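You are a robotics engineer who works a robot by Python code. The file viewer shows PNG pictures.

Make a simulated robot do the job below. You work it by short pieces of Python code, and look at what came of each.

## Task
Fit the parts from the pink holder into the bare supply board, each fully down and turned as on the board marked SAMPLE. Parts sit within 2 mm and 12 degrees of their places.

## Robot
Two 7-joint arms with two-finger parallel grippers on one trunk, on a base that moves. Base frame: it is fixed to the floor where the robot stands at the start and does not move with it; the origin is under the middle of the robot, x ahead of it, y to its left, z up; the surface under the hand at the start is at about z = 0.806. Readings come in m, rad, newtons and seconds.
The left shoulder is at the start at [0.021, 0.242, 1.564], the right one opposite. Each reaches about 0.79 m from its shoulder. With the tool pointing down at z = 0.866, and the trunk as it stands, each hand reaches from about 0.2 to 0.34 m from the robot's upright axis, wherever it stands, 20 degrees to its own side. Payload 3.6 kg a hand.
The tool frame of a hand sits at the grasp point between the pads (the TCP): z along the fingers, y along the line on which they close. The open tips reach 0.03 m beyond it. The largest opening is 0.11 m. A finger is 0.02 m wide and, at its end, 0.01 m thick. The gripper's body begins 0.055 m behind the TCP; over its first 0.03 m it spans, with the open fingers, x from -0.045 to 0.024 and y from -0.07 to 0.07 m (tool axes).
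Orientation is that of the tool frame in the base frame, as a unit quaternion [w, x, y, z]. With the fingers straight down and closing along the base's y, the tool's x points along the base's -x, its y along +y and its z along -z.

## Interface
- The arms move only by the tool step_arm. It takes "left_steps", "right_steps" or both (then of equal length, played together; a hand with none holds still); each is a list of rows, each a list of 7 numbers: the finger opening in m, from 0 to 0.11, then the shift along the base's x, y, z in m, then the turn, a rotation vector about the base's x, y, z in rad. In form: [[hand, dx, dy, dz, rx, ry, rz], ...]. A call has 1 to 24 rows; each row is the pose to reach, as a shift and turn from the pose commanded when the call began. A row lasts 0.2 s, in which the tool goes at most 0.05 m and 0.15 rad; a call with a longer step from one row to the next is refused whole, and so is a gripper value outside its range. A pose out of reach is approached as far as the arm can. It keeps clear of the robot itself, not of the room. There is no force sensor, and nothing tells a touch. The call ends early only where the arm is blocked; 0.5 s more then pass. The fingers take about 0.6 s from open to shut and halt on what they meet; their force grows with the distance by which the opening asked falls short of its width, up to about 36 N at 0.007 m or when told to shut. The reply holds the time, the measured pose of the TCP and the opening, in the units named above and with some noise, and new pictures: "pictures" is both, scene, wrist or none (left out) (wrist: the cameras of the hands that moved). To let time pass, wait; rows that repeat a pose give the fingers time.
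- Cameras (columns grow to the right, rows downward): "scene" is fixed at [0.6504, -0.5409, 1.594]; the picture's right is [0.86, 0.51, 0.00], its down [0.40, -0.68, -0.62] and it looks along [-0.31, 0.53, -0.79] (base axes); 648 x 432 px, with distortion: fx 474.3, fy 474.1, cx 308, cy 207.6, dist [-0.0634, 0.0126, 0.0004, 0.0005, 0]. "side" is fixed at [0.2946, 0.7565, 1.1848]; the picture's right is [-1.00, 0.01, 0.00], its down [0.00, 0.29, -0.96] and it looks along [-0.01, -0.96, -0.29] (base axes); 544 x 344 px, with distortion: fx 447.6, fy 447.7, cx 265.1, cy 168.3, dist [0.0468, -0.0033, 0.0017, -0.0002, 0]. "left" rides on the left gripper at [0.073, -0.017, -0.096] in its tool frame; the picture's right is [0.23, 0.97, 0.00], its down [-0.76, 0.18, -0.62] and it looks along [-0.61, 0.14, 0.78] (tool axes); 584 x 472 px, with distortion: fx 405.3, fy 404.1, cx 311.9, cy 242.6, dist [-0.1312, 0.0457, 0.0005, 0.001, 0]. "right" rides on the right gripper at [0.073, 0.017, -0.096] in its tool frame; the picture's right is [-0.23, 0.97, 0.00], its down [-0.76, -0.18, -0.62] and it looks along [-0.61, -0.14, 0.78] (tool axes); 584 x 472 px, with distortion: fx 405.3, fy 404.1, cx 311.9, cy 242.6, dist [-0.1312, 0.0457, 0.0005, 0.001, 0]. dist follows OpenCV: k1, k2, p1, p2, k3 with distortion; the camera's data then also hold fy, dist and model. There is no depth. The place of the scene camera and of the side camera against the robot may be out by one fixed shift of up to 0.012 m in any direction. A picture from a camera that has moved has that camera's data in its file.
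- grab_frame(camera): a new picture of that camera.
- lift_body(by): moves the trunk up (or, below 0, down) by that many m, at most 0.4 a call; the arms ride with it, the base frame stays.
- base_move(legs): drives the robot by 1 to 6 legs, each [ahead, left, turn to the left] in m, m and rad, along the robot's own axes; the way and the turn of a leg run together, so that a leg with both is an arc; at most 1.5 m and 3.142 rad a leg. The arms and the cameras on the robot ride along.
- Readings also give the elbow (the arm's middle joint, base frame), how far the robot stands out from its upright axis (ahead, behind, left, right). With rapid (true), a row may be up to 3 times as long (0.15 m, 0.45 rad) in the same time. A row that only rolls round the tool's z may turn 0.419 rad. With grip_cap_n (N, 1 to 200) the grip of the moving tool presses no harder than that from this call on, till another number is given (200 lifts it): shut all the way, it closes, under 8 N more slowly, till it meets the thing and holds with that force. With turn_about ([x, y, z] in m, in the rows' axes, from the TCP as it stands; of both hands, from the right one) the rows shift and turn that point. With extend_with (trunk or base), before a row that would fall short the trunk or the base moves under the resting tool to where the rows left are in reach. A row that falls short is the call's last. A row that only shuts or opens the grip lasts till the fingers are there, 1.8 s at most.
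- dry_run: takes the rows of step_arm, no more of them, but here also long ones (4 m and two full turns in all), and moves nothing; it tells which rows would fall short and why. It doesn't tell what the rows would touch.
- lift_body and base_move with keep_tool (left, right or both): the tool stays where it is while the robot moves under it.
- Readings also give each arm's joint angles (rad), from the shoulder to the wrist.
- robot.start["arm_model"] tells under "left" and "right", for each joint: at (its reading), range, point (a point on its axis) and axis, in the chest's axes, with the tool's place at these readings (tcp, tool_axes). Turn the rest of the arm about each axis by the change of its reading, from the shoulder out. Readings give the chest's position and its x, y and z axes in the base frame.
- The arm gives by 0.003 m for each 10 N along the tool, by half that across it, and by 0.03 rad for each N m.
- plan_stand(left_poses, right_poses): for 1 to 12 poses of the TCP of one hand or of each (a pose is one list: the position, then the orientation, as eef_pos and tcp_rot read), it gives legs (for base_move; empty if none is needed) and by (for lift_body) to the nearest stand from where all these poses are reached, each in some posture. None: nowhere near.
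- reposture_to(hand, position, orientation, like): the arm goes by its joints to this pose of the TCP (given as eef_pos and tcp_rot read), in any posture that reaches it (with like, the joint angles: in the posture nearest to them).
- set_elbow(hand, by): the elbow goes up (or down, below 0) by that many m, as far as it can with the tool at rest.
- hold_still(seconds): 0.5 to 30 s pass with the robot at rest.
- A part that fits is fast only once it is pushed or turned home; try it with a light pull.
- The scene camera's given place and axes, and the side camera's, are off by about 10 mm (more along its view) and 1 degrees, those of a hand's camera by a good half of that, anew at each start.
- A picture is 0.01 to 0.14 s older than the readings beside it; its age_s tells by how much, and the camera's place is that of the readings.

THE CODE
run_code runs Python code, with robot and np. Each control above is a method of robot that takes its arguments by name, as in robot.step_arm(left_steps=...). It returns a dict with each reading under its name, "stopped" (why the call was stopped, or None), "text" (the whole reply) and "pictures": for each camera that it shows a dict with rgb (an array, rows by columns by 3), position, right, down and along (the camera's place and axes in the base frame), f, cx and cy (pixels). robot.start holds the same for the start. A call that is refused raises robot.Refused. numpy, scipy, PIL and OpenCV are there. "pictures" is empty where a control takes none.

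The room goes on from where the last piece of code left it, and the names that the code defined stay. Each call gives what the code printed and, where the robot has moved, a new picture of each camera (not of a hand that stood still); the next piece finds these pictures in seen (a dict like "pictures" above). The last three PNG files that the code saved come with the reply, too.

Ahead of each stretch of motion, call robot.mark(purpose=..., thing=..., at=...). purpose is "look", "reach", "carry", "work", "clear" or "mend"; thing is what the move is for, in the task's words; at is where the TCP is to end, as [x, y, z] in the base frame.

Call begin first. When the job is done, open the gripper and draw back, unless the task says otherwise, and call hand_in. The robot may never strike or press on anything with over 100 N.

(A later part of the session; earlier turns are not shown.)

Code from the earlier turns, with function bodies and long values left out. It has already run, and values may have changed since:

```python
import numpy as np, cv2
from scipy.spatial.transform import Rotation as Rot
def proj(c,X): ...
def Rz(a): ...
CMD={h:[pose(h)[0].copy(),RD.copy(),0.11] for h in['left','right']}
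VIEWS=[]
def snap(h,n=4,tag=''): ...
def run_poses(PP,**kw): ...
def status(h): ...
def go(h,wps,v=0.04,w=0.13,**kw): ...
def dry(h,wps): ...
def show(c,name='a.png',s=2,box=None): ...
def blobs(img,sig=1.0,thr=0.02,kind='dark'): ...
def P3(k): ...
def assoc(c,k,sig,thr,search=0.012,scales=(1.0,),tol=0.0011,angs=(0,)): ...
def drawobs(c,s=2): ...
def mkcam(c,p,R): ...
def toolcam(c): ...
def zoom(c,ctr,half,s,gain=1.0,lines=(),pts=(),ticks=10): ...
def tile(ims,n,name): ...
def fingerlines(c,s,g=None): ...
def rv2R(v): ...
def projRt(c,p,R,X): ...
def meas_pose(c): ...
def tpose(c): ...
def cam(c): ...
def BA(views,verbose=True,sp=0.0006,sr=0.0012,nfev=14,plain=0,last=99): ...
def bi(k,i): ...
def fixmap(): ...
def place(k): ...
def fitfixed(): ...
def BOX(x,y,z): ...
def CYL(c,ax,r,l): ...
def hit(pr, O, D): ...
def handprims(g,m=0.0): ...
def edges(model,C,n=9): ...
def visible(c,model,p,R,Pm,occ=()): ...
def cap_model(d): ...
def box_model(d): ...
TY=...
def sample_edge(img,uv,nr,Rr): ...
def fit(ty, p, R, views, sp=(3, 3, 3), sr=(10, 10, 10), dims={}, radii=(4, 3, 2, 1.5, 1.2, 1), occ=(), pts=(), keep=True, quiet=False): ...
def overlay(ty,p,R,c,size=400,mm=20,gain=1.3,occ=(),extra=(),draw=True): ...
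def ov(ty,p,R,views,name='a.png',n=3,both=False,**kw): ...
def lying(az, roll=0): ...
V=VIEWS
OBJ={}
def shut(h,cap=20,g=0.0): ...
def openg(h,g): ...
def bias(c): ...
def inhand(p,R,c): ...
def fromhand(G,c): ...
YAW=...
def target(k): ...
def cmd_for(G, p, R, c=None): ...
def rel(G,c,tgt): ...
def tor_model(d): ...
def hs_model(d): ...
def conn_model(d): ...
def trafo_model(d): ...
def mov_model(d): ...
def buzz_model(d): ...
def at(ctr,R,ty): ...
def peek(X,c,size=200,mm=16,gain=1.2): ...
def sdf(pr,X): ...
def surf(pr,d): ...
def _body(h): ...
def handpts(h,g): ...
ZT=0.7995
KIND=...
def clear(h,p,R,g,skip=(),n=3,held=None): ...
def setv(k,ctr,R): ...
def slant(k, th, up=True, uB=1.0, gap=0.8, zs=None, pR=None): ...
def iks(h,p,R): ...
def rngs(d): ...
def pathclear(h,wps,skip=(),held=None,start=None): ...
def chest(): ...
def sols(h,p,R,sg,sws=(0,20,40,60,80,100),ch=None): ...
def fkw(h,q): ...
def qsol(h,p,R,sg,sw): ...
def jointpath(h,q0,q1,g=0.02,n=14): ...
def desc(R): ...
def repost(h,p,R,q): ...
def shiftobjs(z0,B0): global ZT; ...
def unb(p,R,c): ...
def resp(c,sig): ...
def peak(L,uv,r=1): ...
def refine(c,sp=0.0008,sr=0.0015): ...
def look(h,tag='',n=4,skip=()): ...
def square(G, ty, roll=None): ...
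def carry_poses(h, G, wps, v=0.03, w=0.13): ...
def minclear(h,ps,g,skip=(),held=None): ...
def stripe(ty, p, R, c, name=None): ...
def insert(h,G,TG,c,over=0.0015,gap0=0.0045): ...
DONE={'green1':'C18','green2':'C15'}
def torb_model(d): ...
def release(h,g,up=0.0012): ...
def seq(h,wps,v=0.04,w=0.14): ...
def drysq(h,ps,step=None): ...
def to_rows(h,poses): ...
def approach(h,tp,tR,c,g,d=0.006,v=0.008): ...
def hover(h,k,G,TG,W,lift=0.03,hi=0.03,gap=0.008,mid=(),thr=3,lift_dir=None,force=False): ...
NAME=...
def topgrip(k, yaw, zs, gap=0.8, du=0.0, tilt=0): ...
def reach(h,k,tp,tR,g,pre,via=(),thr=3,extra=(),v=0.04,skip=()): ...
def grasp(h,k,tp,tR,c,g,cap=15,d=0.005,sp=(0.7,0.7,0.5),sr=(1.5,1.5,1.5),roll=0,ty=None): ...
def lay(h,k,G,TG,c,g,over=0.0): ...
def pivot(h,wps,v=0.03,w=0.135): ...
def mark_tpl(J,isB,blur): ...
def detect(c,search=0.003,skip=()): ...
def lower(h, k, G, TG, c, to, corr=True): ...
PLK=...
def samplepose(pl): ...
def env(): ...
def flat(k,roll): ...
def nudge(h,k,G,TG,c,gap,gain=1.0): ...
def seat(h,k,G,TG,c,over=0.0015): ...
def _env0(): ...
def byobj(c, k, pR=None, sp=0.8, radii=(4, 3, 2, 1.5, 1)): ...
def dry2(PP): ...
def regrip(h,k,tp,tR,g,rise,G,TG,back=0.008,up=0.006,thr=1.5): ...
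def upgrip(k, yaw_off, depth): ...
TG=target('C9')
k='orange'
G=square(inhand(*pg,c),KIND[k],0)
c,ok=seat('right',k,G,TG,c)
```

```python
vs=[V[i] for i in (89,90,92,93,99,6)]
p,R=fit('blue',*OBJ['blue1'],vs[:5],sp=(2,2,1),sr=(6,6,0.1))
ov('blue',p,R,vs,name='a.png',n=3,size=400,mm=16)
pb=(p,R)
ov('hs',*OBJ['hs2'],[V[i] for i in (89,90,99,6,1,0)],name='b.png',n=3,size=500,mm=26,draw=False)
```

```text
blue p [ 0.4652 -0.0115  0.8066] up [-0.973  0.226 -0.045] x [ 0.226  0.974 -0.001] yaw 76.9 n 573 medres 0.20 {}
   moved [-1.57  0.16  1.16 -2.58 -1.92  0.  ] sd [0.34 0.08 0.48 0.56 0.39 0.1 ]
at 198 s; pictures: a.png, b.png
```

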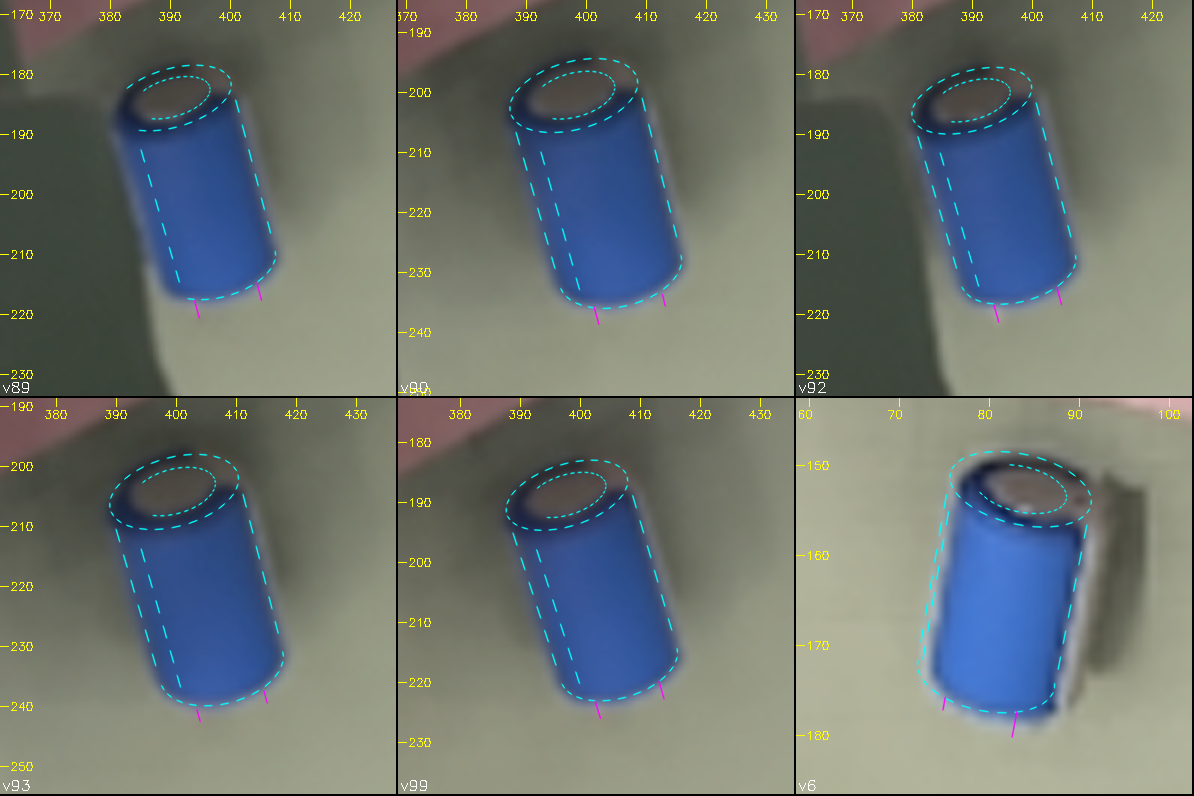

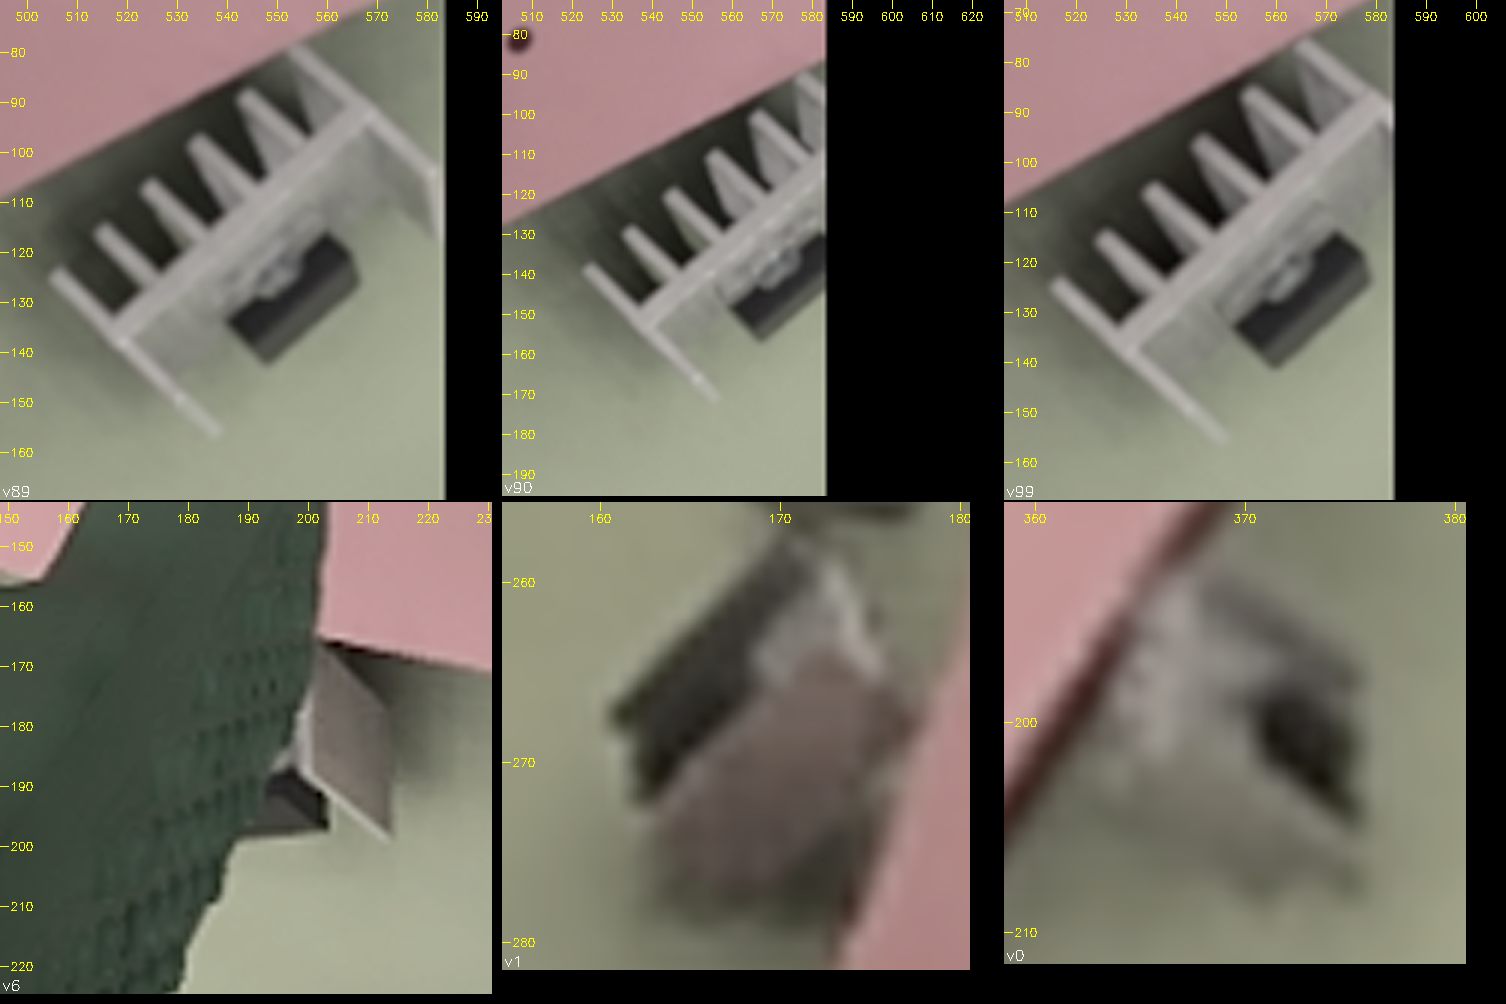

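```python
pts=[(V[89],(11.2,-6.8,23.9),(505,124)),(V[89],(11.2,0,23.9),(517,137)),(V[89],(11.2,6.8,23.9),(529,149)),(V[89],(-11.2,-6.8,23.9),(553.5,79.5)),(V[89],(-11.2,0,23.9),(567,91)),(V[89],(11.2,6.8,0),(538,156)),
(V[6],(-11.8,-6.8,23.9),(202,166)),(V[6],(-11.8,6.8,0),(213.5,198.5)),(V[6],(-11.8,-6.8,0),(213,178))]
vs=[V[i] for i in (89,90,99,93,6)]
ph=fit('hs',*OBJ['hs2'],vs[:4],sp=(6,6,4),sr=(20,20,20),pts=pts,radii=(2,1.5,1))
ov('hs',*ph,vs+[V[1]],name='b.png',n=3,size=500,mm=26)
for i in (89,90,93,99): stripe('blue',*pb,V[i])
```

```text
hs p [0.4614 0.0619 0.8049] up [-0.702 -0.265  0.661] x [ 0.345 -0.939 -0.01 ] yaw -69.8 n 874 medres 0.18 {}
   moved [ 0.51 -0.62  0.6   3.47 15.09 13.41] sd [0.19 0.08 0.26 0.19 0.12 0.15]
stripe off by -160.0, width 88
stripe off by -162.0, width 88
stripe off by -163.0, width 86
stripe off by -162.0, width 88
at 198 s; pictures: b.png
```

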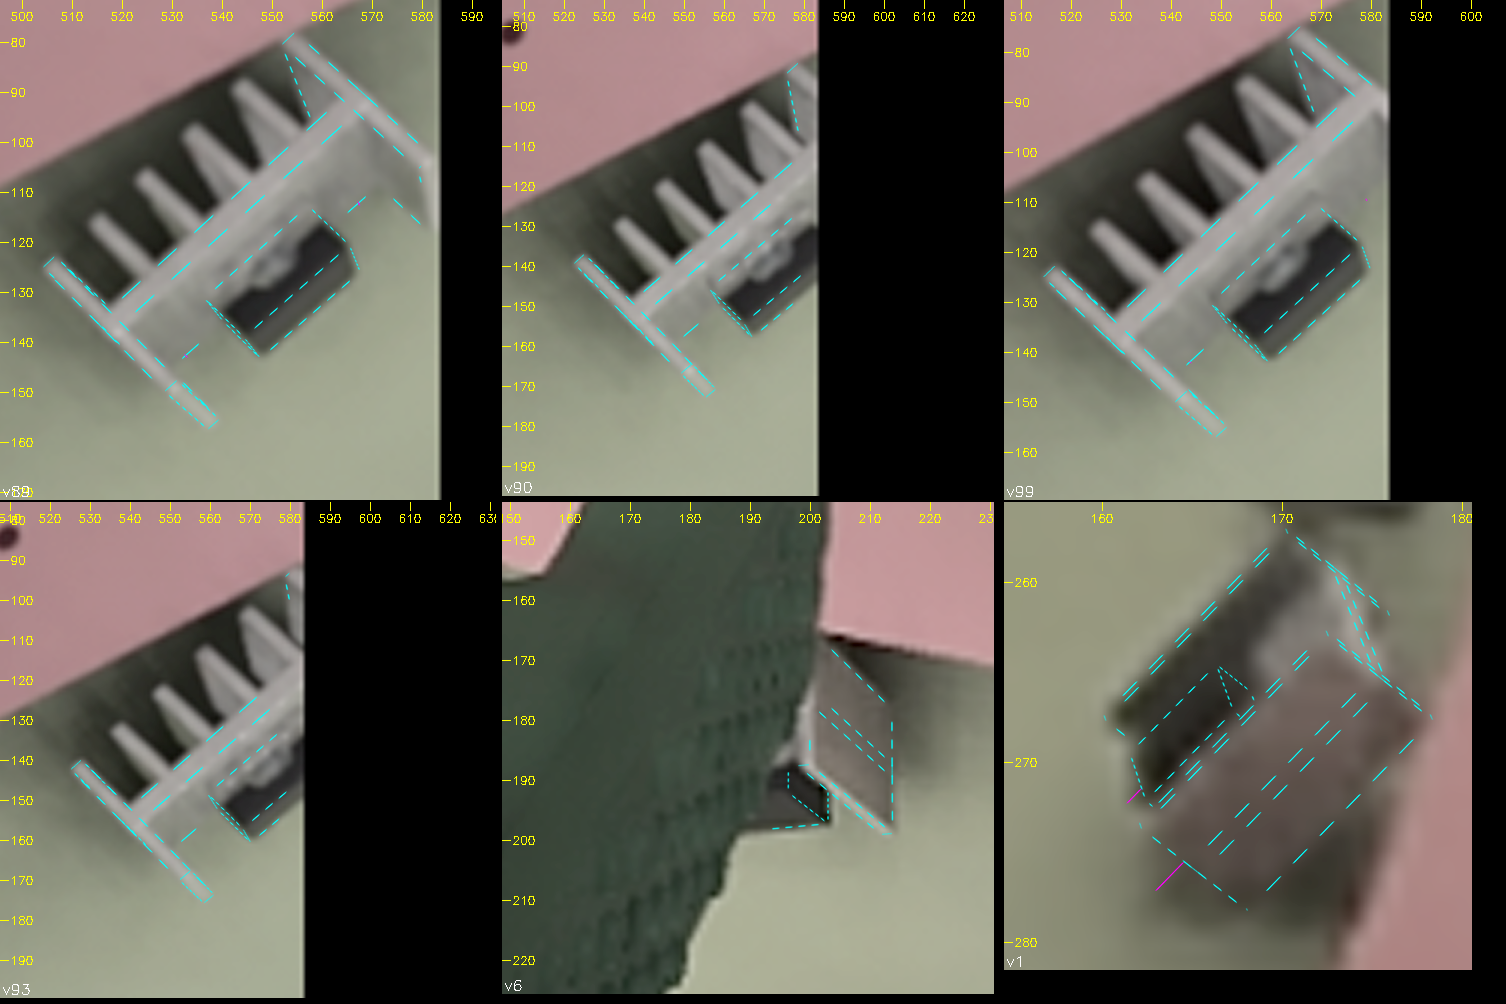

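```python
OBJ['hs2']=ph
Rb=pb[1]@Rz(np.radians(-162));OBJ['blue1']=(pb[0],Rb)
print('blue1 -x (stripe) dir',-Rb[:,0])
k='hs2';TG=target('Q16');p,R=OBJ[k]
def axgrip(k,dl,sh,dep,s=-1,pR=None):
    # grip along the part's own axis, closing along its x; dl: lean toward its +y (deg); sh: shift of the tip along its y (mm); dep: depth below its top (mm)
    p,R=pR or OBJ[k];H=TY[KIND[k]]['d']['H'];t=np.radians(dl)
    z=-(np.cos(t)*R[:,2]+np.sin(t)*R[:,1]);x=s*(np.cos(t)*R[:,1]-np.sin(t)*R[:,2]);tR=np.c_[x,np.cross(z,x),z]
    tip=p+R[:,2]*(H-dep)*1e-3+R[:,1]*sh*1e-3;tp=tip-0.03*z;return tp,tR,(tR.T@(p-tp),tR.T@R)
for dl in (0,10,20):
  for sh in (0,2,4):
    for dep in (10,13):
        tp,tR,G_=axgrip(k,dl,sh,dep);ip,iR=cmd_for(G_,*TG)
        print(dl,sh,dep,clear('right',tp,tR,0.030,(k,),2),clear('right',ip,iR,0.027,(k,),2),desc(tR),rngs(iks('right',tp,tR)),rngs(iks('right',ip,iR)))
```

```text
blue1 -x (stripe) dir [ 0.2288  0.923  -0.3094]
0 0 10 [(-3.5, 'f:holder'), (6.3, 'f:table')] [(2.4, 'f:green1'), (13.9, 'f:board')] lean az -159 tilt 49 cam az -160 {1: (-10, 90), -1: (-20, 110)} {1: (-20, 110), -1: (-20, 120)}
0 0 13 [(-3.5, 'f:holder'), (4.3, 'f:table')] [(2.4, 'f:green1'), (10.9, 'f:board')] lean az -159 tilt 49 cam az -160 {1: (-10, 90), -1: (-20, 110)} {1: (-20, 110), -1: (-20, 120)}
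0 2 10 [(-2.3, 'f:holder'), (7.8, 'f:table')] [(2.4, 'f:green1'), (13.9, 'f:board')] lean az -159 tilt 49 cam az -160 {1: (-10, 90), -1: (-20, 110)} {1: (-20, 110), -1: (-20, 120)}
0 2 13 [(-2.2, 'f:holder'), (5.8, 'f:table')] [(2.4, 'f:green1'), (10.9, 'f:board')] lean az -159 tilt 49 cam az -160 {1: (-10, 90), -1: (-20, 110)} {1: (-20, 110), -1: (-20, 120)}
0 4 10 [(-1.0, 'f:holder'), (9.3, 'f:table')] [(2.4, 'f:green1'), (13.9, 'f:board')] lean az -159 tilt 49 cam az -160 {1: (-10, 90), -1: (-20, 110)} {1: (-20, 110), -1: (-20, 120)}
0 4 13 [(-1.0, 'f:holder'), (7.3, 'f:table')] [(2.4, 'f:green1'), (10.9, 'f:board')] lean az -159 tilt 49 cam az -160 {1: (-10, 90), -1: (-20, 110)} {1: (-20, 110), -1: (-20, 120)}
10 0 10 [(-3.1, 'f:holder'), (7.5, 'f:table')] [(2.4, 'f:green1'), (12.1, 'f:board')] lean az -159 tilt 39 cam az -160 {1: (0, 40), -1: (-10, 120)} {1: (-20, 110), -1: (-20, 120)}
10 0 13 [(-2.7, 'f:holder'), (5.6, 'f:table')] [(2.4, 'f:green1'), (9.1, 'f:board')] lean az -159 tilt 39 cam az -160 {1: (0, 40), -1: (-10, 120)} {1: (-20, 110), -1: (-20, 120)}
10 2 10 [(-1.8, 'f:holder'), (9.0, 'f:table')] [(2.4, 'f:green1'), (12.1, 'f:board')] lean az -159 tilt 39 cam az -160 {1: (0, 40), -1: (-10, 120)} {1: (-20, 110), -1: (-20, 120)}
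10 2 13 [(-1.4, 'f:holder'), (7.1, 'f:table')] [(2.4, 'f:green1'), (9.1, 'f:board')] lean az -159 tilt 39 cam az -160 {1: (0, 40), -1: (-10, 120)} {1: (-20, 110), -1: (-20, 120)}
10 4 10 [(-0.5, 'f:holder'), (10.5, 'f:table')] [(2.4, 'f:green1'), (12.1, 'f:board')] lean az -159 tilt 39 cam az -160 {1: (0, 40), -1: (-10, 120)} {1: (-20, 110), -1: (-20, 120)}
10 4 13 [(-0.1, 'f:holder'), (8.6, 'f:table')] [(2.4, 'f:green1'), (9.1, 'f:board')] lean az -159 tilt 39 cam az -160 {1: (0, 30), -1: (-10, 120)} {1: (-20, 110), -1: (-20, 120)}
20 0 10 [(-2.7, 'f:holder'), (9.0, 'f:table')] [(2.4, 'f:green1'), (10.5, 'f:board')] lean az -159 tilt 29 cam az -160 {1: (110, 120), -1: (-10, 120)} {1: (-20, 120), -1: (-20, 120)}
20 0 13 [(-1.9, 'f:holder'), (7.0, 'f:table')] [(2.4, 'f:green1'), (7.5, 'f:board')] lean az -159 tilt 29 cam az -160 {1: (100, 120), -1: (-10, 120)} {1: (-20, 120), -1: (-20, 120)}
20 2 10 [(-1.4, 'f:holder'), (10.5, 'f:table')] [(2.4, 'f:green1'), (10.5, 'f:board')] lean az -159 tilt 29 cam az -160 {1: (100, 120), -1: (-10, 120)} {1: (-20, 120), -1: (-20, 120)}
20 2 13 [(-0.7, 'f:holder'), (8.5, 'f:table')] [(2.4, 'f:green1'), (7.5, 'f:board')] lean az -159 tilt 29 cam az -160 {1: (100, 120), -1: (-10, 120)} {1: (-20, 120), -1: (-20, 120)}
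20 4 10 [(0.1, 'f:holder'), (12.0, 'f:table')] [(2.4, 'f:green1'), (10.5, 'f:board')] lean az -159 tilt 29 cam az -160 {1: (100, 120), -1: (-10, 120)} {1: (-20, 120), -1: (-20, 120)}
20 4 13 [(0.9, 'f:holder'), (10.0, 'f:table')] [(2.4, 'f:green1'), (7.5, 'f:board')] lean az -159 tilt 29 cam az -160 {1: (100, 120), -1: (-10, 120)} {1: (-20, 120), -1: (-20, 120)}
at 198 s; pictures: none, as the robot has not moved
```

```python
for dl in (20,25,30):
  for sh in (3,4,5):
    for dep in (13,15):
        tp,tR,G_=axgrip(k,dl,sh,dep);ip,iR=cmd_for(G_,*TG)
        print(dl,sh,dep,clear('right',tp,tR,0.029,(k,),2),clear('right',ip,iR,0.027,(k,),2),desc(tR),desc(iR),rngs(iks('right',tp,tR))[-1],rngs(iks('right',ip,iR))[-1])
```

```text
20 3 13 [(0.1, 'f:holder'), (9.3, 'f:table')] [(2.4, 'f:green1'), (7.5, 'f:board')] lean az -159 tilt 29 cam az -160 lean az 90 tilt 20 cam az -90 (-10, 120) (-20, 120)
20 3 15 [(0.9, 'f:holder'), (7.9, 'f:table')] [(2.4, 'f:green1'), (5.5, 'f:board')] lean az -159 tilt 29 cam az -160 lean az 90 tilt 20 cam az -90 (-10, 120) (-20, 120)
20 4 13 [(1.0, 'f:holder'), (10.0, 'f:table')] [(2.4, 'f:green1'), (7.5, 'f:board')] lean az -159 tilt 29 cam az -160 lean az 90 tilt 20 cam az -90 (-10, 120) (-20, 120)
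20 4 15 [(1.6, 'f:holder'), (8.7, 'f:table')] [(2.4, 'f:green1'), (5.5, 'f:board')] lean az -159 tilt 29 cam az -160 lean az 90 tilt 20 cam az -90 (-10, 120) (-20, 120)
20 5 13 [(2.0, 'f:holder'), (10.8, 'f:table')] [(2.4, 'f:green1'), (7.5, 'f:board')] lean az -159 tilt 29 cam az -160 lean az 90 tilt 20 cam az -90 (-10, 120) (-20, 120)
20 5 15 [(2.6, 'f:holder'), (9.4, 'f:table')] [(2.4, 'f:green1'), (5.5, 'f:board')] lean az -159 tilt 29 cam az -160 lean az 90 tilt 20 cam az -90 (-10, 120) (-20, 120)
25 3 13 [(0.7, 'f:holder'), (10.1, 'f:table')] [(2.4, 'f:green1'), (6.7, 'f:board')] lean az -159 tilt 24 cam az -160 lean az 90 tilt 25 cam az -90 (0, 120) (-20, 120)
25 3 15 [(1.5, 'f:holder'), (8.7, 'f:table')] [(2.4, 'f:green1'), (4.7, 'f:board')] lean az -159 tilt 24 cam az -160 lean az 90 tilt 25 cam az -90 (0, 120) (-20, 120)
25 4 13 [(1.4, 'f:holder'), (10.8, 'f:table')] [(2.4, 'f:green1'), (6.7, 'f:board')] lean az -159 tilt 24 cam az -160 lean az 90 tilt 25 cam az -90 (0, 120) (-20, 120)
25 4 15 [(2.3, 'f:holder'), (9.5, 'f:table')] [(2.4, 'f:green1'), (4.7, 'f:board')] lean az -159 tilt 24 cam az -160 lean az 90 tilt 25 cam az -90 (0, 120) (-20, 120)
25 5 13 [(2.3, 'f:holder'), (11.6, 'f:table')] [(2.4, 'f:green1'), (6.7, 'f:board')] lean az -159 tilt 24 cam az -160 lean az 90 tilt 25 cam az -90 (0, 120) (-20, 120)
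25 5 15 [(3.1, 'f:holder'), (10.2, 'f:table')] [(2.4, 'f:green1'), (4.7, 'f:board')] lean az -159 tilt 24 cam az -160 lean az 90 tilt 25 cam az -90 (0, 120) (-20, 120)
30 3 13 [(1.0, 'f:holder'), (10.9, 'f:table')] [(2.4, 'f:green1'), (5.9, 'f:board')] lean az -158 tilt 19 cam az -160 lean az 90 tilt 30 cam az -90 (0, 120) (-20, 120)
30 3 15 [(1.9, 'f:holder'), (9.5, 'f:table')] [(2.4, 'f:green1'), (3.9, 'f:board')] lean az -158 tilt 19 cam az -160 lean az 90 tilt 30 cam az -90 (0, 120) (-20, 120)
30 4 13 [(1.8, 'f:holder'), (11.6, 'f:table')] [(2.4, 'f:green1'), (5.9, 'f:board')] lean az -158 tilt 19 cam az -160 lean az 90 tilt 30 cam az -90 (0, 120) (-20, 120)
30 4 15 [(2.8, 'f:holder'), (10.3, 'f:table')] [(2.4, 'f:green1'), (3.9, 'f:board')] lean az -158 tilt 19 cam az -160 lean az 90 tilt 30 cam az -90 (0, 120) (-20, 120)
30 5 13 [(2.6, 'f:holder'), (12.4, 'f:table')] [(2.4, 'f:green1'), (5.9, 'f:board')] lean az -158 tilt 19 cam az -160 lean az 90 tilt 30 cam az -90 (0, 120) (-20, 120)
30 5 15 [(3.5, 'f:holder'), (11.0, 'f:table')] [(2.4, 'f:green1'), (3.9, 'f:board')] lean az -158 tilt 19 cam az -160 lean az 90 tilt 30 cam az -90 (0, 120) (-20, 120)
at 198 s; pictures: none, as the robot has not moved
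```

```python
h='right';k='hs2';TG=target('Q16')
tp,tR,G0=axgrip(k,25,4.5,14.5)
robot.mark(purpose='clear',thing=NAME['orange'],at=[float(x) for x in CMD[h][0]+[0,0,0.03]])
release(h,0.0125,up=0.001)
p_,R_,_=CMD[h]
pre=tp-0.022*tR[:,2]
c=reach(h,k,tp,tR,0.031,pre,via=[(p_+[0,0,0.018],R_,0.0125),(p_+[0,0.015,0.04],R_,0.016),(pre+[-0.005,-0.02,0.022],tR,0.031)],thr=1.5)
if c is not None:
    pn=fit('hs',*OBJ[k],[c,V[89],V[99],V[90]],sp=(1,1,1),sr=(2,2,2),radii=(3,2,1.5,1))
    ov('hs',*pn,[c],both=True,size=500,mm=26)
```

```text
right t 198.0 pos [ 0.3817 -0.256   0.8458] err mm [-0.1  2.7  0.1] rot err deg [ 0.23 -0.24 -0.11] grip 0.0125 q [0.201, 0.414, -0.433, 1.566, 1.023, -1.848, 0.979] chest [0.015, 0.0015, 1.3531]
11 lean az -159 tilt 24 cam az -160 [(8.7, 'f:hs2', '10/10'), (15.8, 'f:holder', '10/10'), (21.3, 'f:toroid', '2/10'), (29.5, 'f:orange', '1/10')]
dry: every row is in reach
right t 200.7 pos [0.4369 0.052  0.8623] err mm [-1.4 -0.8  0.2] rot err deg [-0.15 -0.08 -0.09] grip 0.0308 q [0.461, -0.093, -0.913, 1.189, 0.454, -1.382, 0.963] chest [0.0153, 0.0, 1.3529]
v119 right 10 marks med 0.19 dp [0.93 0.06 0.09] sd [0.09 0.05 0.09] true-cmd [-0.43 -0.69  0.29] [-0.18 -0.1  -0.12]
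hs p [0.4616 0.0619 0.8046] up [-0.702 -0.263  0.662] x [ 0.345 -0.939 -0.006] yaw -69.8 n 996 medres 0.22 {}
   moved [ 0.18  0.08 -0.29 -0.02 -0.12  0.16] sd [0.12 0.05 0.13 0.16 0.12 0.13]
at 201 s; pictures: scene, right, side, a.png
```

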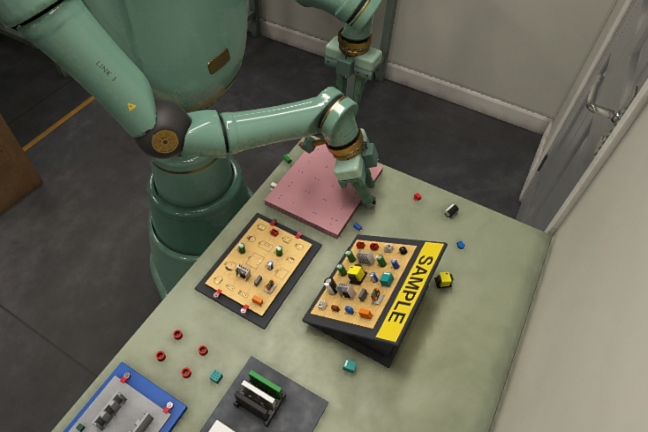

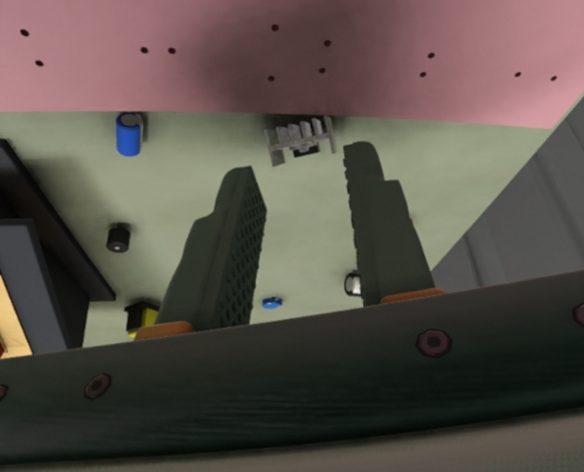

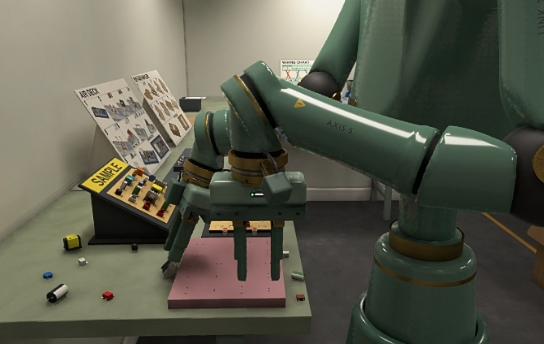

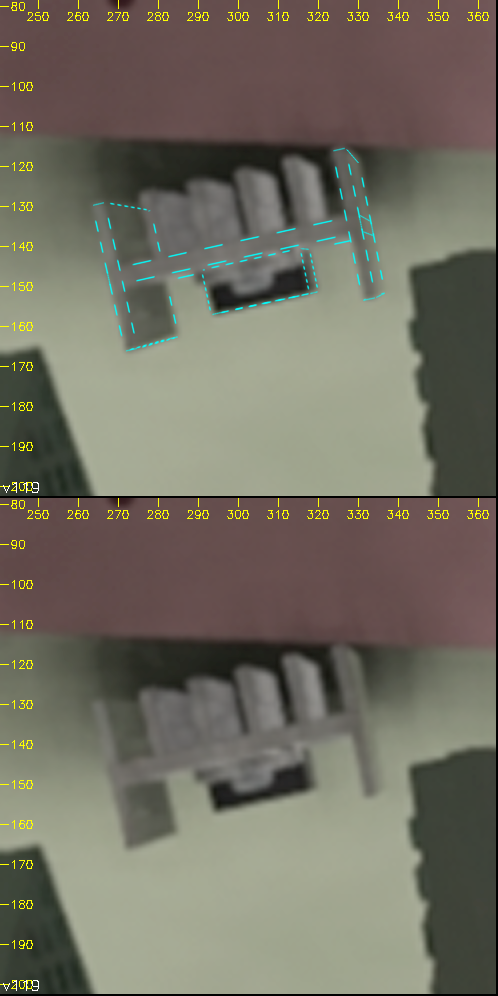

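```python
OBJ[k]=pn;tp,tR,G0=axgrip(k,25,4.5,14.5)
cg,G,G0=grasp(h,k,tp,tR,c,0.030,cap=20,d=0.007)
ov('hs',*fromhand(G,cg),[cg],both=True,size=500,mm=22)
```

```text
right t 201.6 pos [0.4461 0.0556 0.8404] err mm [-0.9 -1.2 -1. ] rot err deg [-0.14 -0.13 -0.23] grip 0.0299 q [0.497, -0.126, -0.934, 1.038, 0.424, -1.257, 0.932] chest [0.0154, 0.0001, 1.3529]
right t 202.6 pos [0.4468 0.0566 0.8406] err mm [-0.2 -0.2 -0.8] rot err deg [-0.27 -0.04 -0.25] grip 0.0237 q [0.499, -0.129, -0.932, 1.037, 0.424, -1.258, 0.932] chest [0.0153, 0.0001, 1.3529]
v120 right 9 marks med 0.22 dp [-0.54  0.12  0.66] sd [0.06 0.03 0.07] true-cmd [-0.77 -0.12 -0.11] [-0.26 -0.06 -0.29]
hs p [0.4615 0.0622 0.8049] up [-0.693 -0.242  0.679] x [ 0.332 -0.943  0.003] yaw -70.6 n 205 medres 0.18 {}
   moved [ 0.18 -0.04  0.52 -1.33 -0.8  -0.05] sd [0.31 0.08 0.27 0.22 0.32 0.19]
tool off [0.28 0.65 0.32] G [-0.31  0.   39.78] G0 [-0.22  0.   40.08]
at 203 s; pictures: scene, right, side, a.png
```

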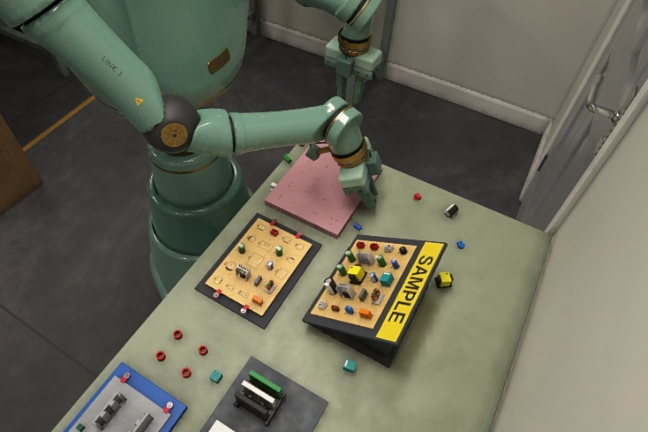

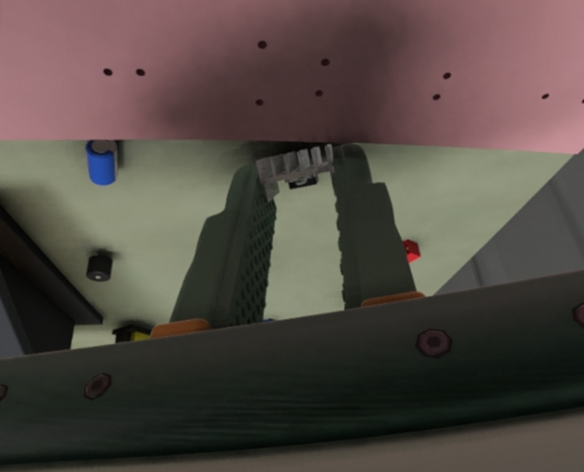

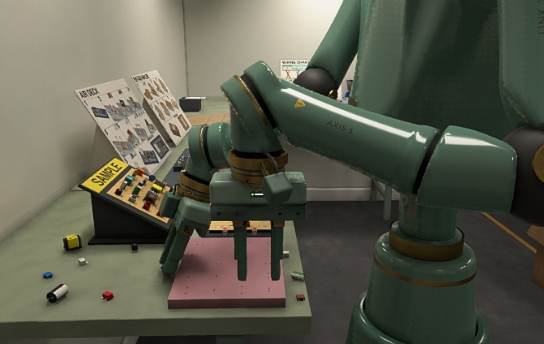

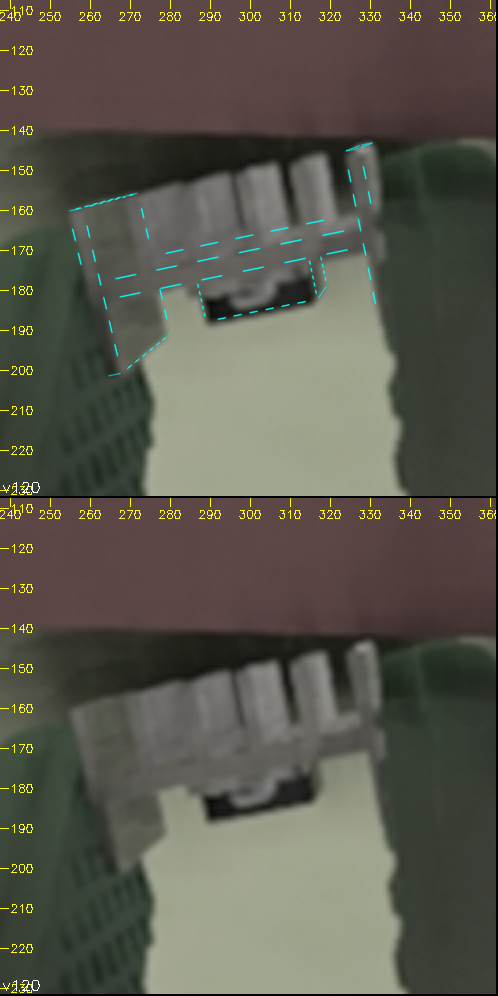

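```python
def seat2(h,k,G,TG,c,over=0.0015,tol=0.0011,ent=0.0034):
    # one corrected descent; if the leads stand on the board, slide them lightly to the holes
    e=rel(G,c,TG)
    if np.hypot(*e[:2])>0.0022: c,e=nudge(h,k,G,TG,c,0.0058,0.9)
    p,R,g=CMD[h];q=p-0.9*e*[1,1,0]
    zs=[min(e[2],0.0062),0.0052,0.0038,0.0026]
    run_poses({h:[(q+[0,0,z-e[2]],R,g) for z in zs]});c=look(h,k+' in',skip=(k,));e=rel(G,c,TG)
    for att in range(3):
        if e[2]<ent:break
        p,R,g=CMD[h];n=np.hypot(*e[:2]);d=-e*[1,1,0]*(1+0.0003/max(n,1e-5))
        if n<0.0003: d=d*0
        robot.mark(purpose='work',thing=NAME[k]+': ease the leads into the holes',at=[float(x) for x in p+d])
        run_poses({h:[(p+d*0.5,R,g),(p+d+[0,0,-0.0004],R,g)]});c=look(h,k+' in',skip=(k,));e=rel(G,c,TG)
    if e[2]>=ent: print('NOT ENTERED');return c,False
    if over is not None:
        robot.mark(purpose='work',thing=NAME[k]+': press home',at=[float(x) for x in cmd_for(G,*TG)[0]]);c,e=lower(h,k,G,TG,c,-over,corr=np.hypot(*e[:2])>0.0005)
    return c,True
c=hover(h,k,G,TG,0.0237,lift_dir=np.array([0.002,0,0.036]),hi=0.034,gap=0.0065,thr=2.5)
if c is not None:
    pg=fit('hs',*fromhand(G,c),[c],sp=(.5,.5,.5),sr=(1,1,1),radii=(2,1.5,1));print(np.round(inhand(*pg,c)[0]*1e3,2))
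    rel(G,c,TG);ov('hs',*fromhand(G,c),[c],both=True,size=500,mm=22)
```

```text
14 lean az 90 tilt 24 cam az -90 [(4.0, 'f:green1', '14/14'), (6.5, 'part:board', '14/14'), (11.6, 'f:board', '14/14'), (14.0, 'part:green1', '14/14')]
dry: every row is in reach
right t 205.9 pos [ 0.3293 -0.134   0.8553] err mm [ 0.6  0.2 -0.4] rot err deg [-0.09 -0.06  0.51] grip 0.0236 q [0.415, 0.239, -1.061, 1.529, 1.1, -2.374, 0.281] chest [0.0153, 0.0, 1.3532]
v121 right 12 marks med 0.10 dp [-0.14  0.16 -0.19] sd [0.07 0.07 0.11] true-cmd [ 0.44  0.39 -0.57] [-0.06 -0.08  0.31]
hs p [ 0.3294 -0.1493  0.8188] up [-0.009 -0.001  1.   ] x [1.    0.001 0.009] yaw 0.0 n 190 medres 0.17 {}
   moved [ 0.01  0.26  0.19  0.13 -0.47 -0.28] sd [0.08 0.04 0.38 0.21 0.32 0.17]
[-0.5  -0.11 39.49]
  part-target mm [0.58 0.35 5.95] deg [-0.1 -0.1  0.3]
at 206 s; pictures: scene, right, side, a.png
```

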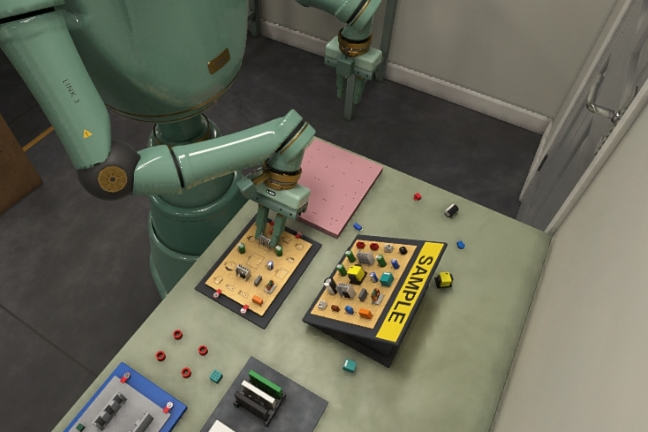

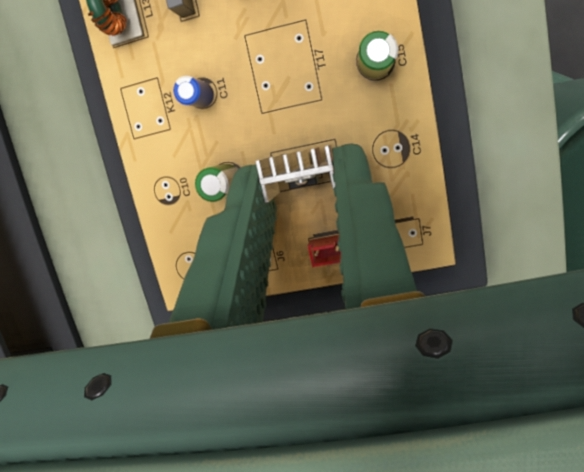

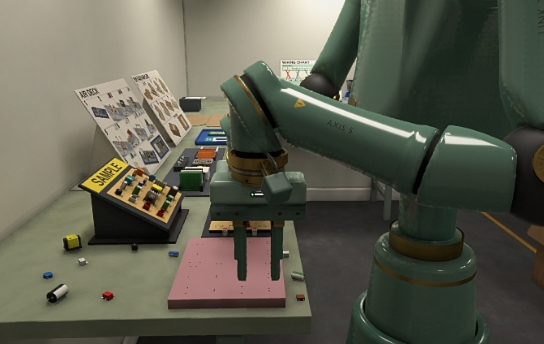

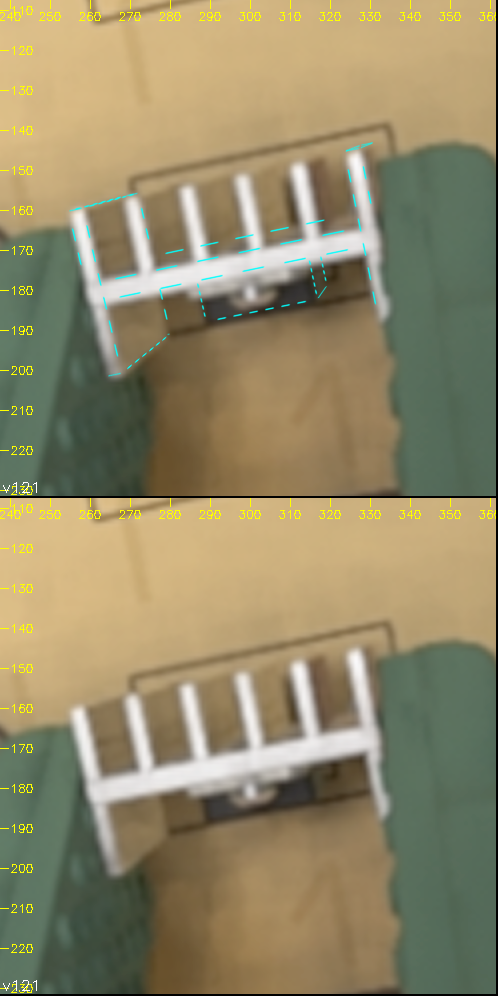

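```python
G=(G[0]*0.5+square(inhand(*pg,c),'hs',0)[0]*0.5,G[1])
c,ok=seat2(h,k,G,TG,c);print(ok)
ov('hs',*fromhand(G,c),[c],both=True,size=500,mm=22)
```

```text
part-target mm [0.58 0.49 6.04] deg [-0.1 -0.1  0.3]
right t 206.9 pos [ 0.3286 -0.135   0.8526] err mm [ 0.4 -0.3  0.4] rot err deg [-0.09 -0.09  0.35] grip 0.0236 q [0.415, 0.239, -1.065, 1.522, 1.091, -2.36, 0.276] chest [0.0152, -0.0001, 1.3532]
v122 right 12 marks med 0.10 dp [-0.66  0.98 -0.19] sd [0.07 0.07 0.11] true-cmd [-0.25  0.65  0.18] [-0.06 -0.09  0.24]
  part-target mm [-0.65  0.31  3.34] deg [-0.1 -0.1  0.2]
right t 207.8 pos [ 0.3267 -0.1346  0.849 ] err mm [-2.1  0.4  1.6] rot err deg [-0.17  0.11  0.14] grip 0.0237 q [0.421, 0.236, -1.07, 1.504, 1.082, -2.344, 0.265] chest [0.0136, 0.0003, 1.3526]
v123 right 13 marks med 0.08 dp [1.66 0.65 0.81] sd [0.06 0.06 0.1 ] true-cmd [-0.48  1.04  2.42] [-0.15  0.07  0.18]
  part-target mm [-0.35  0.33  0.77] deg [-0.2  0.1  0.2]
True
at 208 s; pictures: scene, right, side, a.png
```

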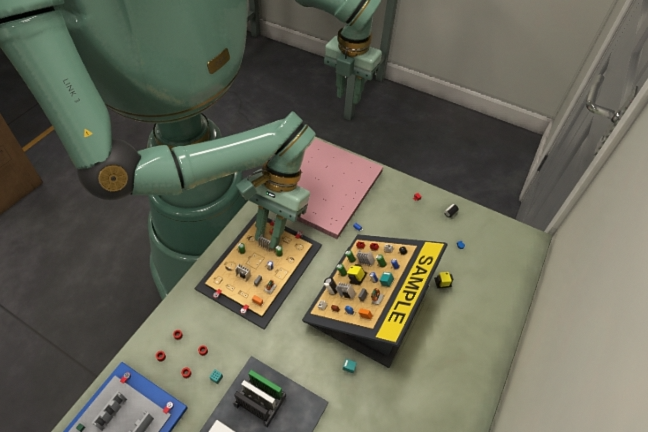

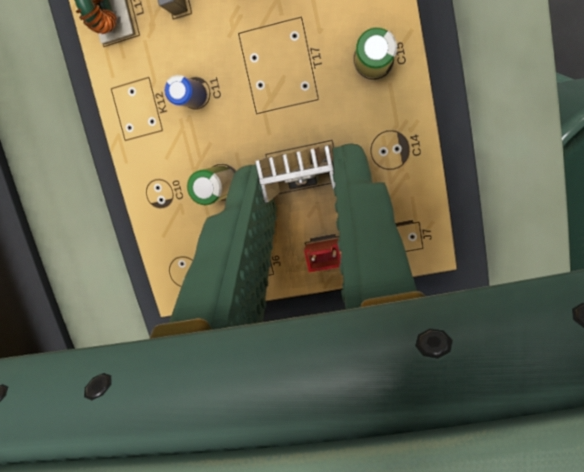

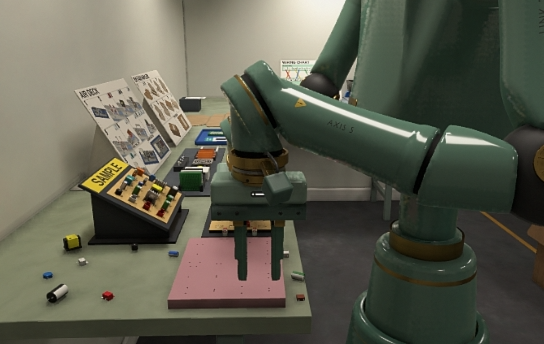

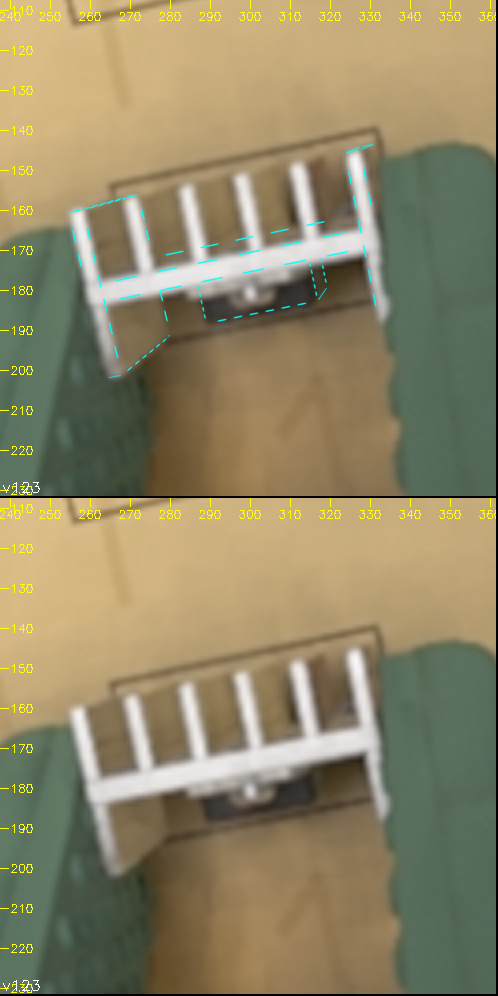

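```python
DONE['hs2']='Q16';OBJ['hs2']=TG
Hh=P3('H');gx=np.array([0.2865,0.3285,0.370,0.4125]);gy=np.array([-0.031,0.010,0.052,0.094,0.136])
cells={}
for X in Hh: cells.setdefault((int(np.abs(gx-X[0]).argmin()),int(np.abs(gy-X[1]).argmin())),[]).append(X)
for key in sorted(cells):
    A=np.array(cells[key]);print(key,np.round(A.mean(0),4),np.round((A-A.mean(0))[:,:2]*1e3,1).tolist())
vs=[V[i] for i in (89,92,99,119,120)]
pb=fit('blue',*OBJ['blue1'],vs,sp=(2,2,1),sr=(4,4,0.1));print([stripe('blue',*pb,v) for v in vs])
ov('blue',*pb,[V[99],V[119],V[120]],name='a.png',n=3,size=400,mm=14,both=True)
print(ZT)
ims=[peek(OBJ['buzz'][0],V[i],400,14) for i in (119,120,1)];tile(ims,3,'b.png')
```

```text
(1, 0) [ 0.3286 -0.0319  0.815 ] [[8.9, -0.0], [-8.9, 0.0]]
(1, 1) [0.3286 0.0102 0.815 ] [[3.8, 0.1], [-3.8, -0.1]]
(1, 2) [0.3285 0.0522 0.815 ] [[3.8, -0.1], [-3.8, 0.1]]
(2, 0) [ 0.3705 -0.0319  0.815 ] [[2.5, -0.0], [-2.5, 0.0]]
(2, 1) [0.3706 0.0103 0.815 ] [[2.6, 0.0], [-2.6, -0.0]]
(2, 2) [0.3705 0.0522 0.815 ] [[3.8, 0.1], [-3.8, -0.1]]
(2, 3) [0.3705 0.0942 0.815 ] [[0.1, -2.5], [-0.1, 2.5]]
(2, 4) [0.3704 0.1363 0.815 ] [[-0.0, -2.5], [0.0, 2.5]]
(3, 0) [ 0.4126 -0.0312  0.815 ] [[0.0, -7.5], [0.0, 7.5]]
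(3, 1) [0.4126 0.0104 0.815 ] [[0.0, -4.0], [-0.0, 4.0]]
(3, 2) [0.4125 0.0523 0.815 ] [[9.0, -8.0], [-9.0, -8.0], [5.0, 8.0], [-5.1, 8.0]]
(3, 3) [0.4125 0.0943 0.815 ] [[3.8, 0.0], [-3.8, -0.0]]
(3, 4) [0.4125 0.1364 0.815 ] [[0.0, -7.5], [-0.0, 7.5]]
blue p [ 0.4664 -0.0117  0.8047] up [-0.975  0.219 -0.047] x [-0.223 -0.924  0.31 ] yaw -103.5 n 571 medres 0.30 {}
   moved [ 1.24 -0.22 -1.91  0.22  0.35  0.  ] sd [0.13 0.05 0.15 0.47 0.31 0.1 ]
stripe off by 2.0, width 88
stripe off by 1.0, width 94
stripe off by 0.0, width 88
stripe off by -2.0, width 76
stripe off by 7.0, width 98
[np.float64(2.0), np.float64(1.0), np.float64(0.0), np.float64(-2.0), np.float64(7.0)]
0.8000299932007521
at 208 s; pictures: a.png, b.png
```

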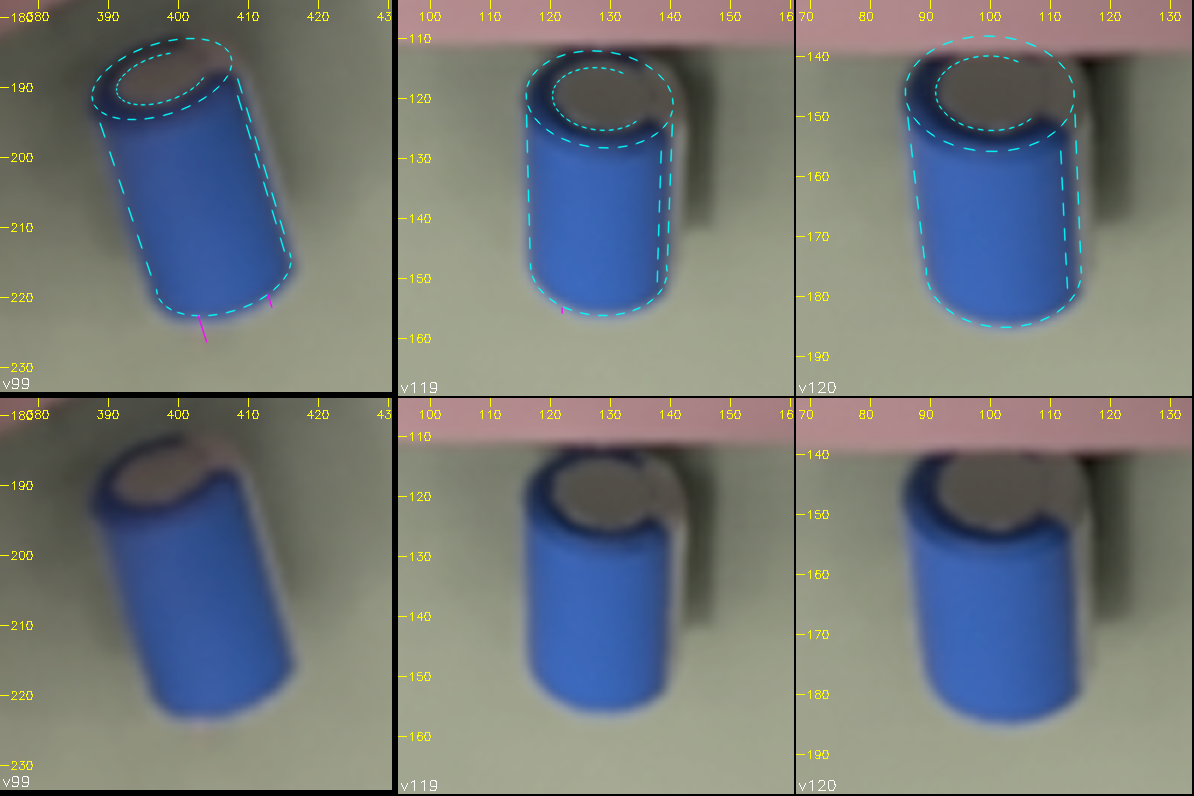

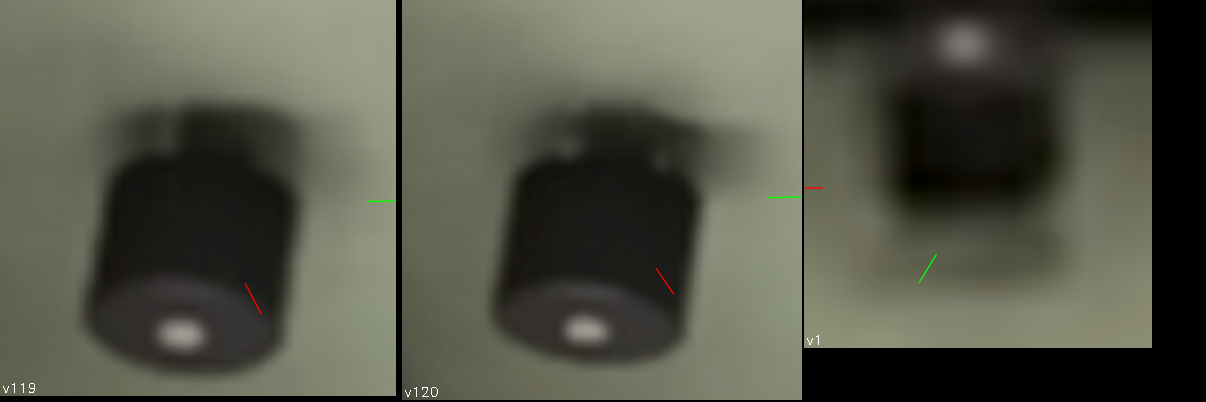

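```python
k='blue1'
u=pb[1][:,2].copy();u[2]=0;u/=np.linalg.norm(u);Rb=Rot.align_vectors([u],[pb[1][:,2]])[0].as_matrix()@pb[1]
ctr=pb[0]+pb[1][:,2]*0.0077;ctr[2]=ZT+0.0046;ctr[1]+=0.0002
OBJ[k]=at(ctr,Rb,'blue');print(OBJ[k])
def socket(cell,yaw): return np.array(cells[cell]).mean(0),Rz(np.radians(yaw))
for th in (35,40,45):
  for uB in (-1,0,1):
    tp,tR,G_=slant(k,th,up=False,uB=uB,gap=1.2,zs=ZT)
    TS=socket((2,1),0);ip,iR=cmd_for(G_,*TS)
    print(th,uB,clear(h,tp,tR,0.016,(k,),2),desc(tR),rngs(iks(h,tp,tR))[-1],'|',clear(h,ip,iR,0.012,(k,),2),desc(iR),rngs(iks(h,ip,iR))[-1])
```

```text
(array([ 0.4665, -0.0115,  0.8046]), array([[-0.2086,  0.068 , -0.9756],
       [-0.9275,  0.3026,  0.2194],
       [ 0.3101,  0.9507,  0.    ]]))
35 -1 [(1.2, 'f:table'), (1.6, 'f:holder')] lean az 167 tilt 35 cam az 167 (-10, 120) | [(-1.0, 'f:holder'), (13.9, 'f:table')] lean az 72 tilt 55 cam az -108 None
35 0 [(0.9, 'f:holder'), (1.2, 'f:table')] lean az 167 tilt 35 cam az 167 (-10, 120) | [(-0.0, 'f:holder'), (14.9, 'f:table')] lean az 72 tilt 55 cam az -108 None
35 1 [(0.3, 'f:holder'), (1.2, 'f:table')] lean az 167 tilt 35 cam az 167 (-10, 120) | [(1.0, 'f:holder'), (15.9, 'f:table')] lean az 72 tilt 55 cam az -108 None
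40 -1 [(1.0, 'f:holder'), (1.2, 'f:table')] lean az 167 tilt 40 cam az 167 (-10, 120) | [(-1.0, 'f:holder'), (13.9, 'f:table')] lean az 72 tilt 50 cam az -108 None
40 0 [(0.3, 'f:holder'), (1.2, 'f:table')] lean az 167 tilt 40 cam az 167 (-10, 120) | [(0.0, 'f:holder'), (14.9, 'f:table')] lean az 72 tilt 50 cam az -108 None
40 1 [(-0.2, 'f:holder'), (1.2, 'f:table')] lean az 167 tilt 40 cam az 167 (-10, 120) | [(1.0, 'f:holder'), (15.9, 'f:table')] lean az 72 tilt 50 cam az -108 None
45 -1 [(0.3, 'f:holder'), (1.2, 'f:table')] lean az 167 tilt 45 cam az 167 (-10, 110) | [(-1.0, 'f:holder'), (13.9, 'f:table')] lean az 72 tilt 45 cam az -108 None
45 0 [(-0.2, 'f:holder'), (1.2, 'f:table')] lean az 167 tilt 45 cam az 167 (-10, 110) | [(-0.0, 'f:holder'), (14.9, 'f:table')] lean az 72 tilt 45 cam az -108 None
45 1 [(-0.7, 'f:holder'), (1.2, 'f:table')] lean az 167 tilt 45 cam az 167 (-10, 110) | [(1.0, 'f:holder'), (15.9, 'f:table')] lean az 72 tilt 45 cam az -108 None
at 208 s; pictures: none, as the robot has not moved
```

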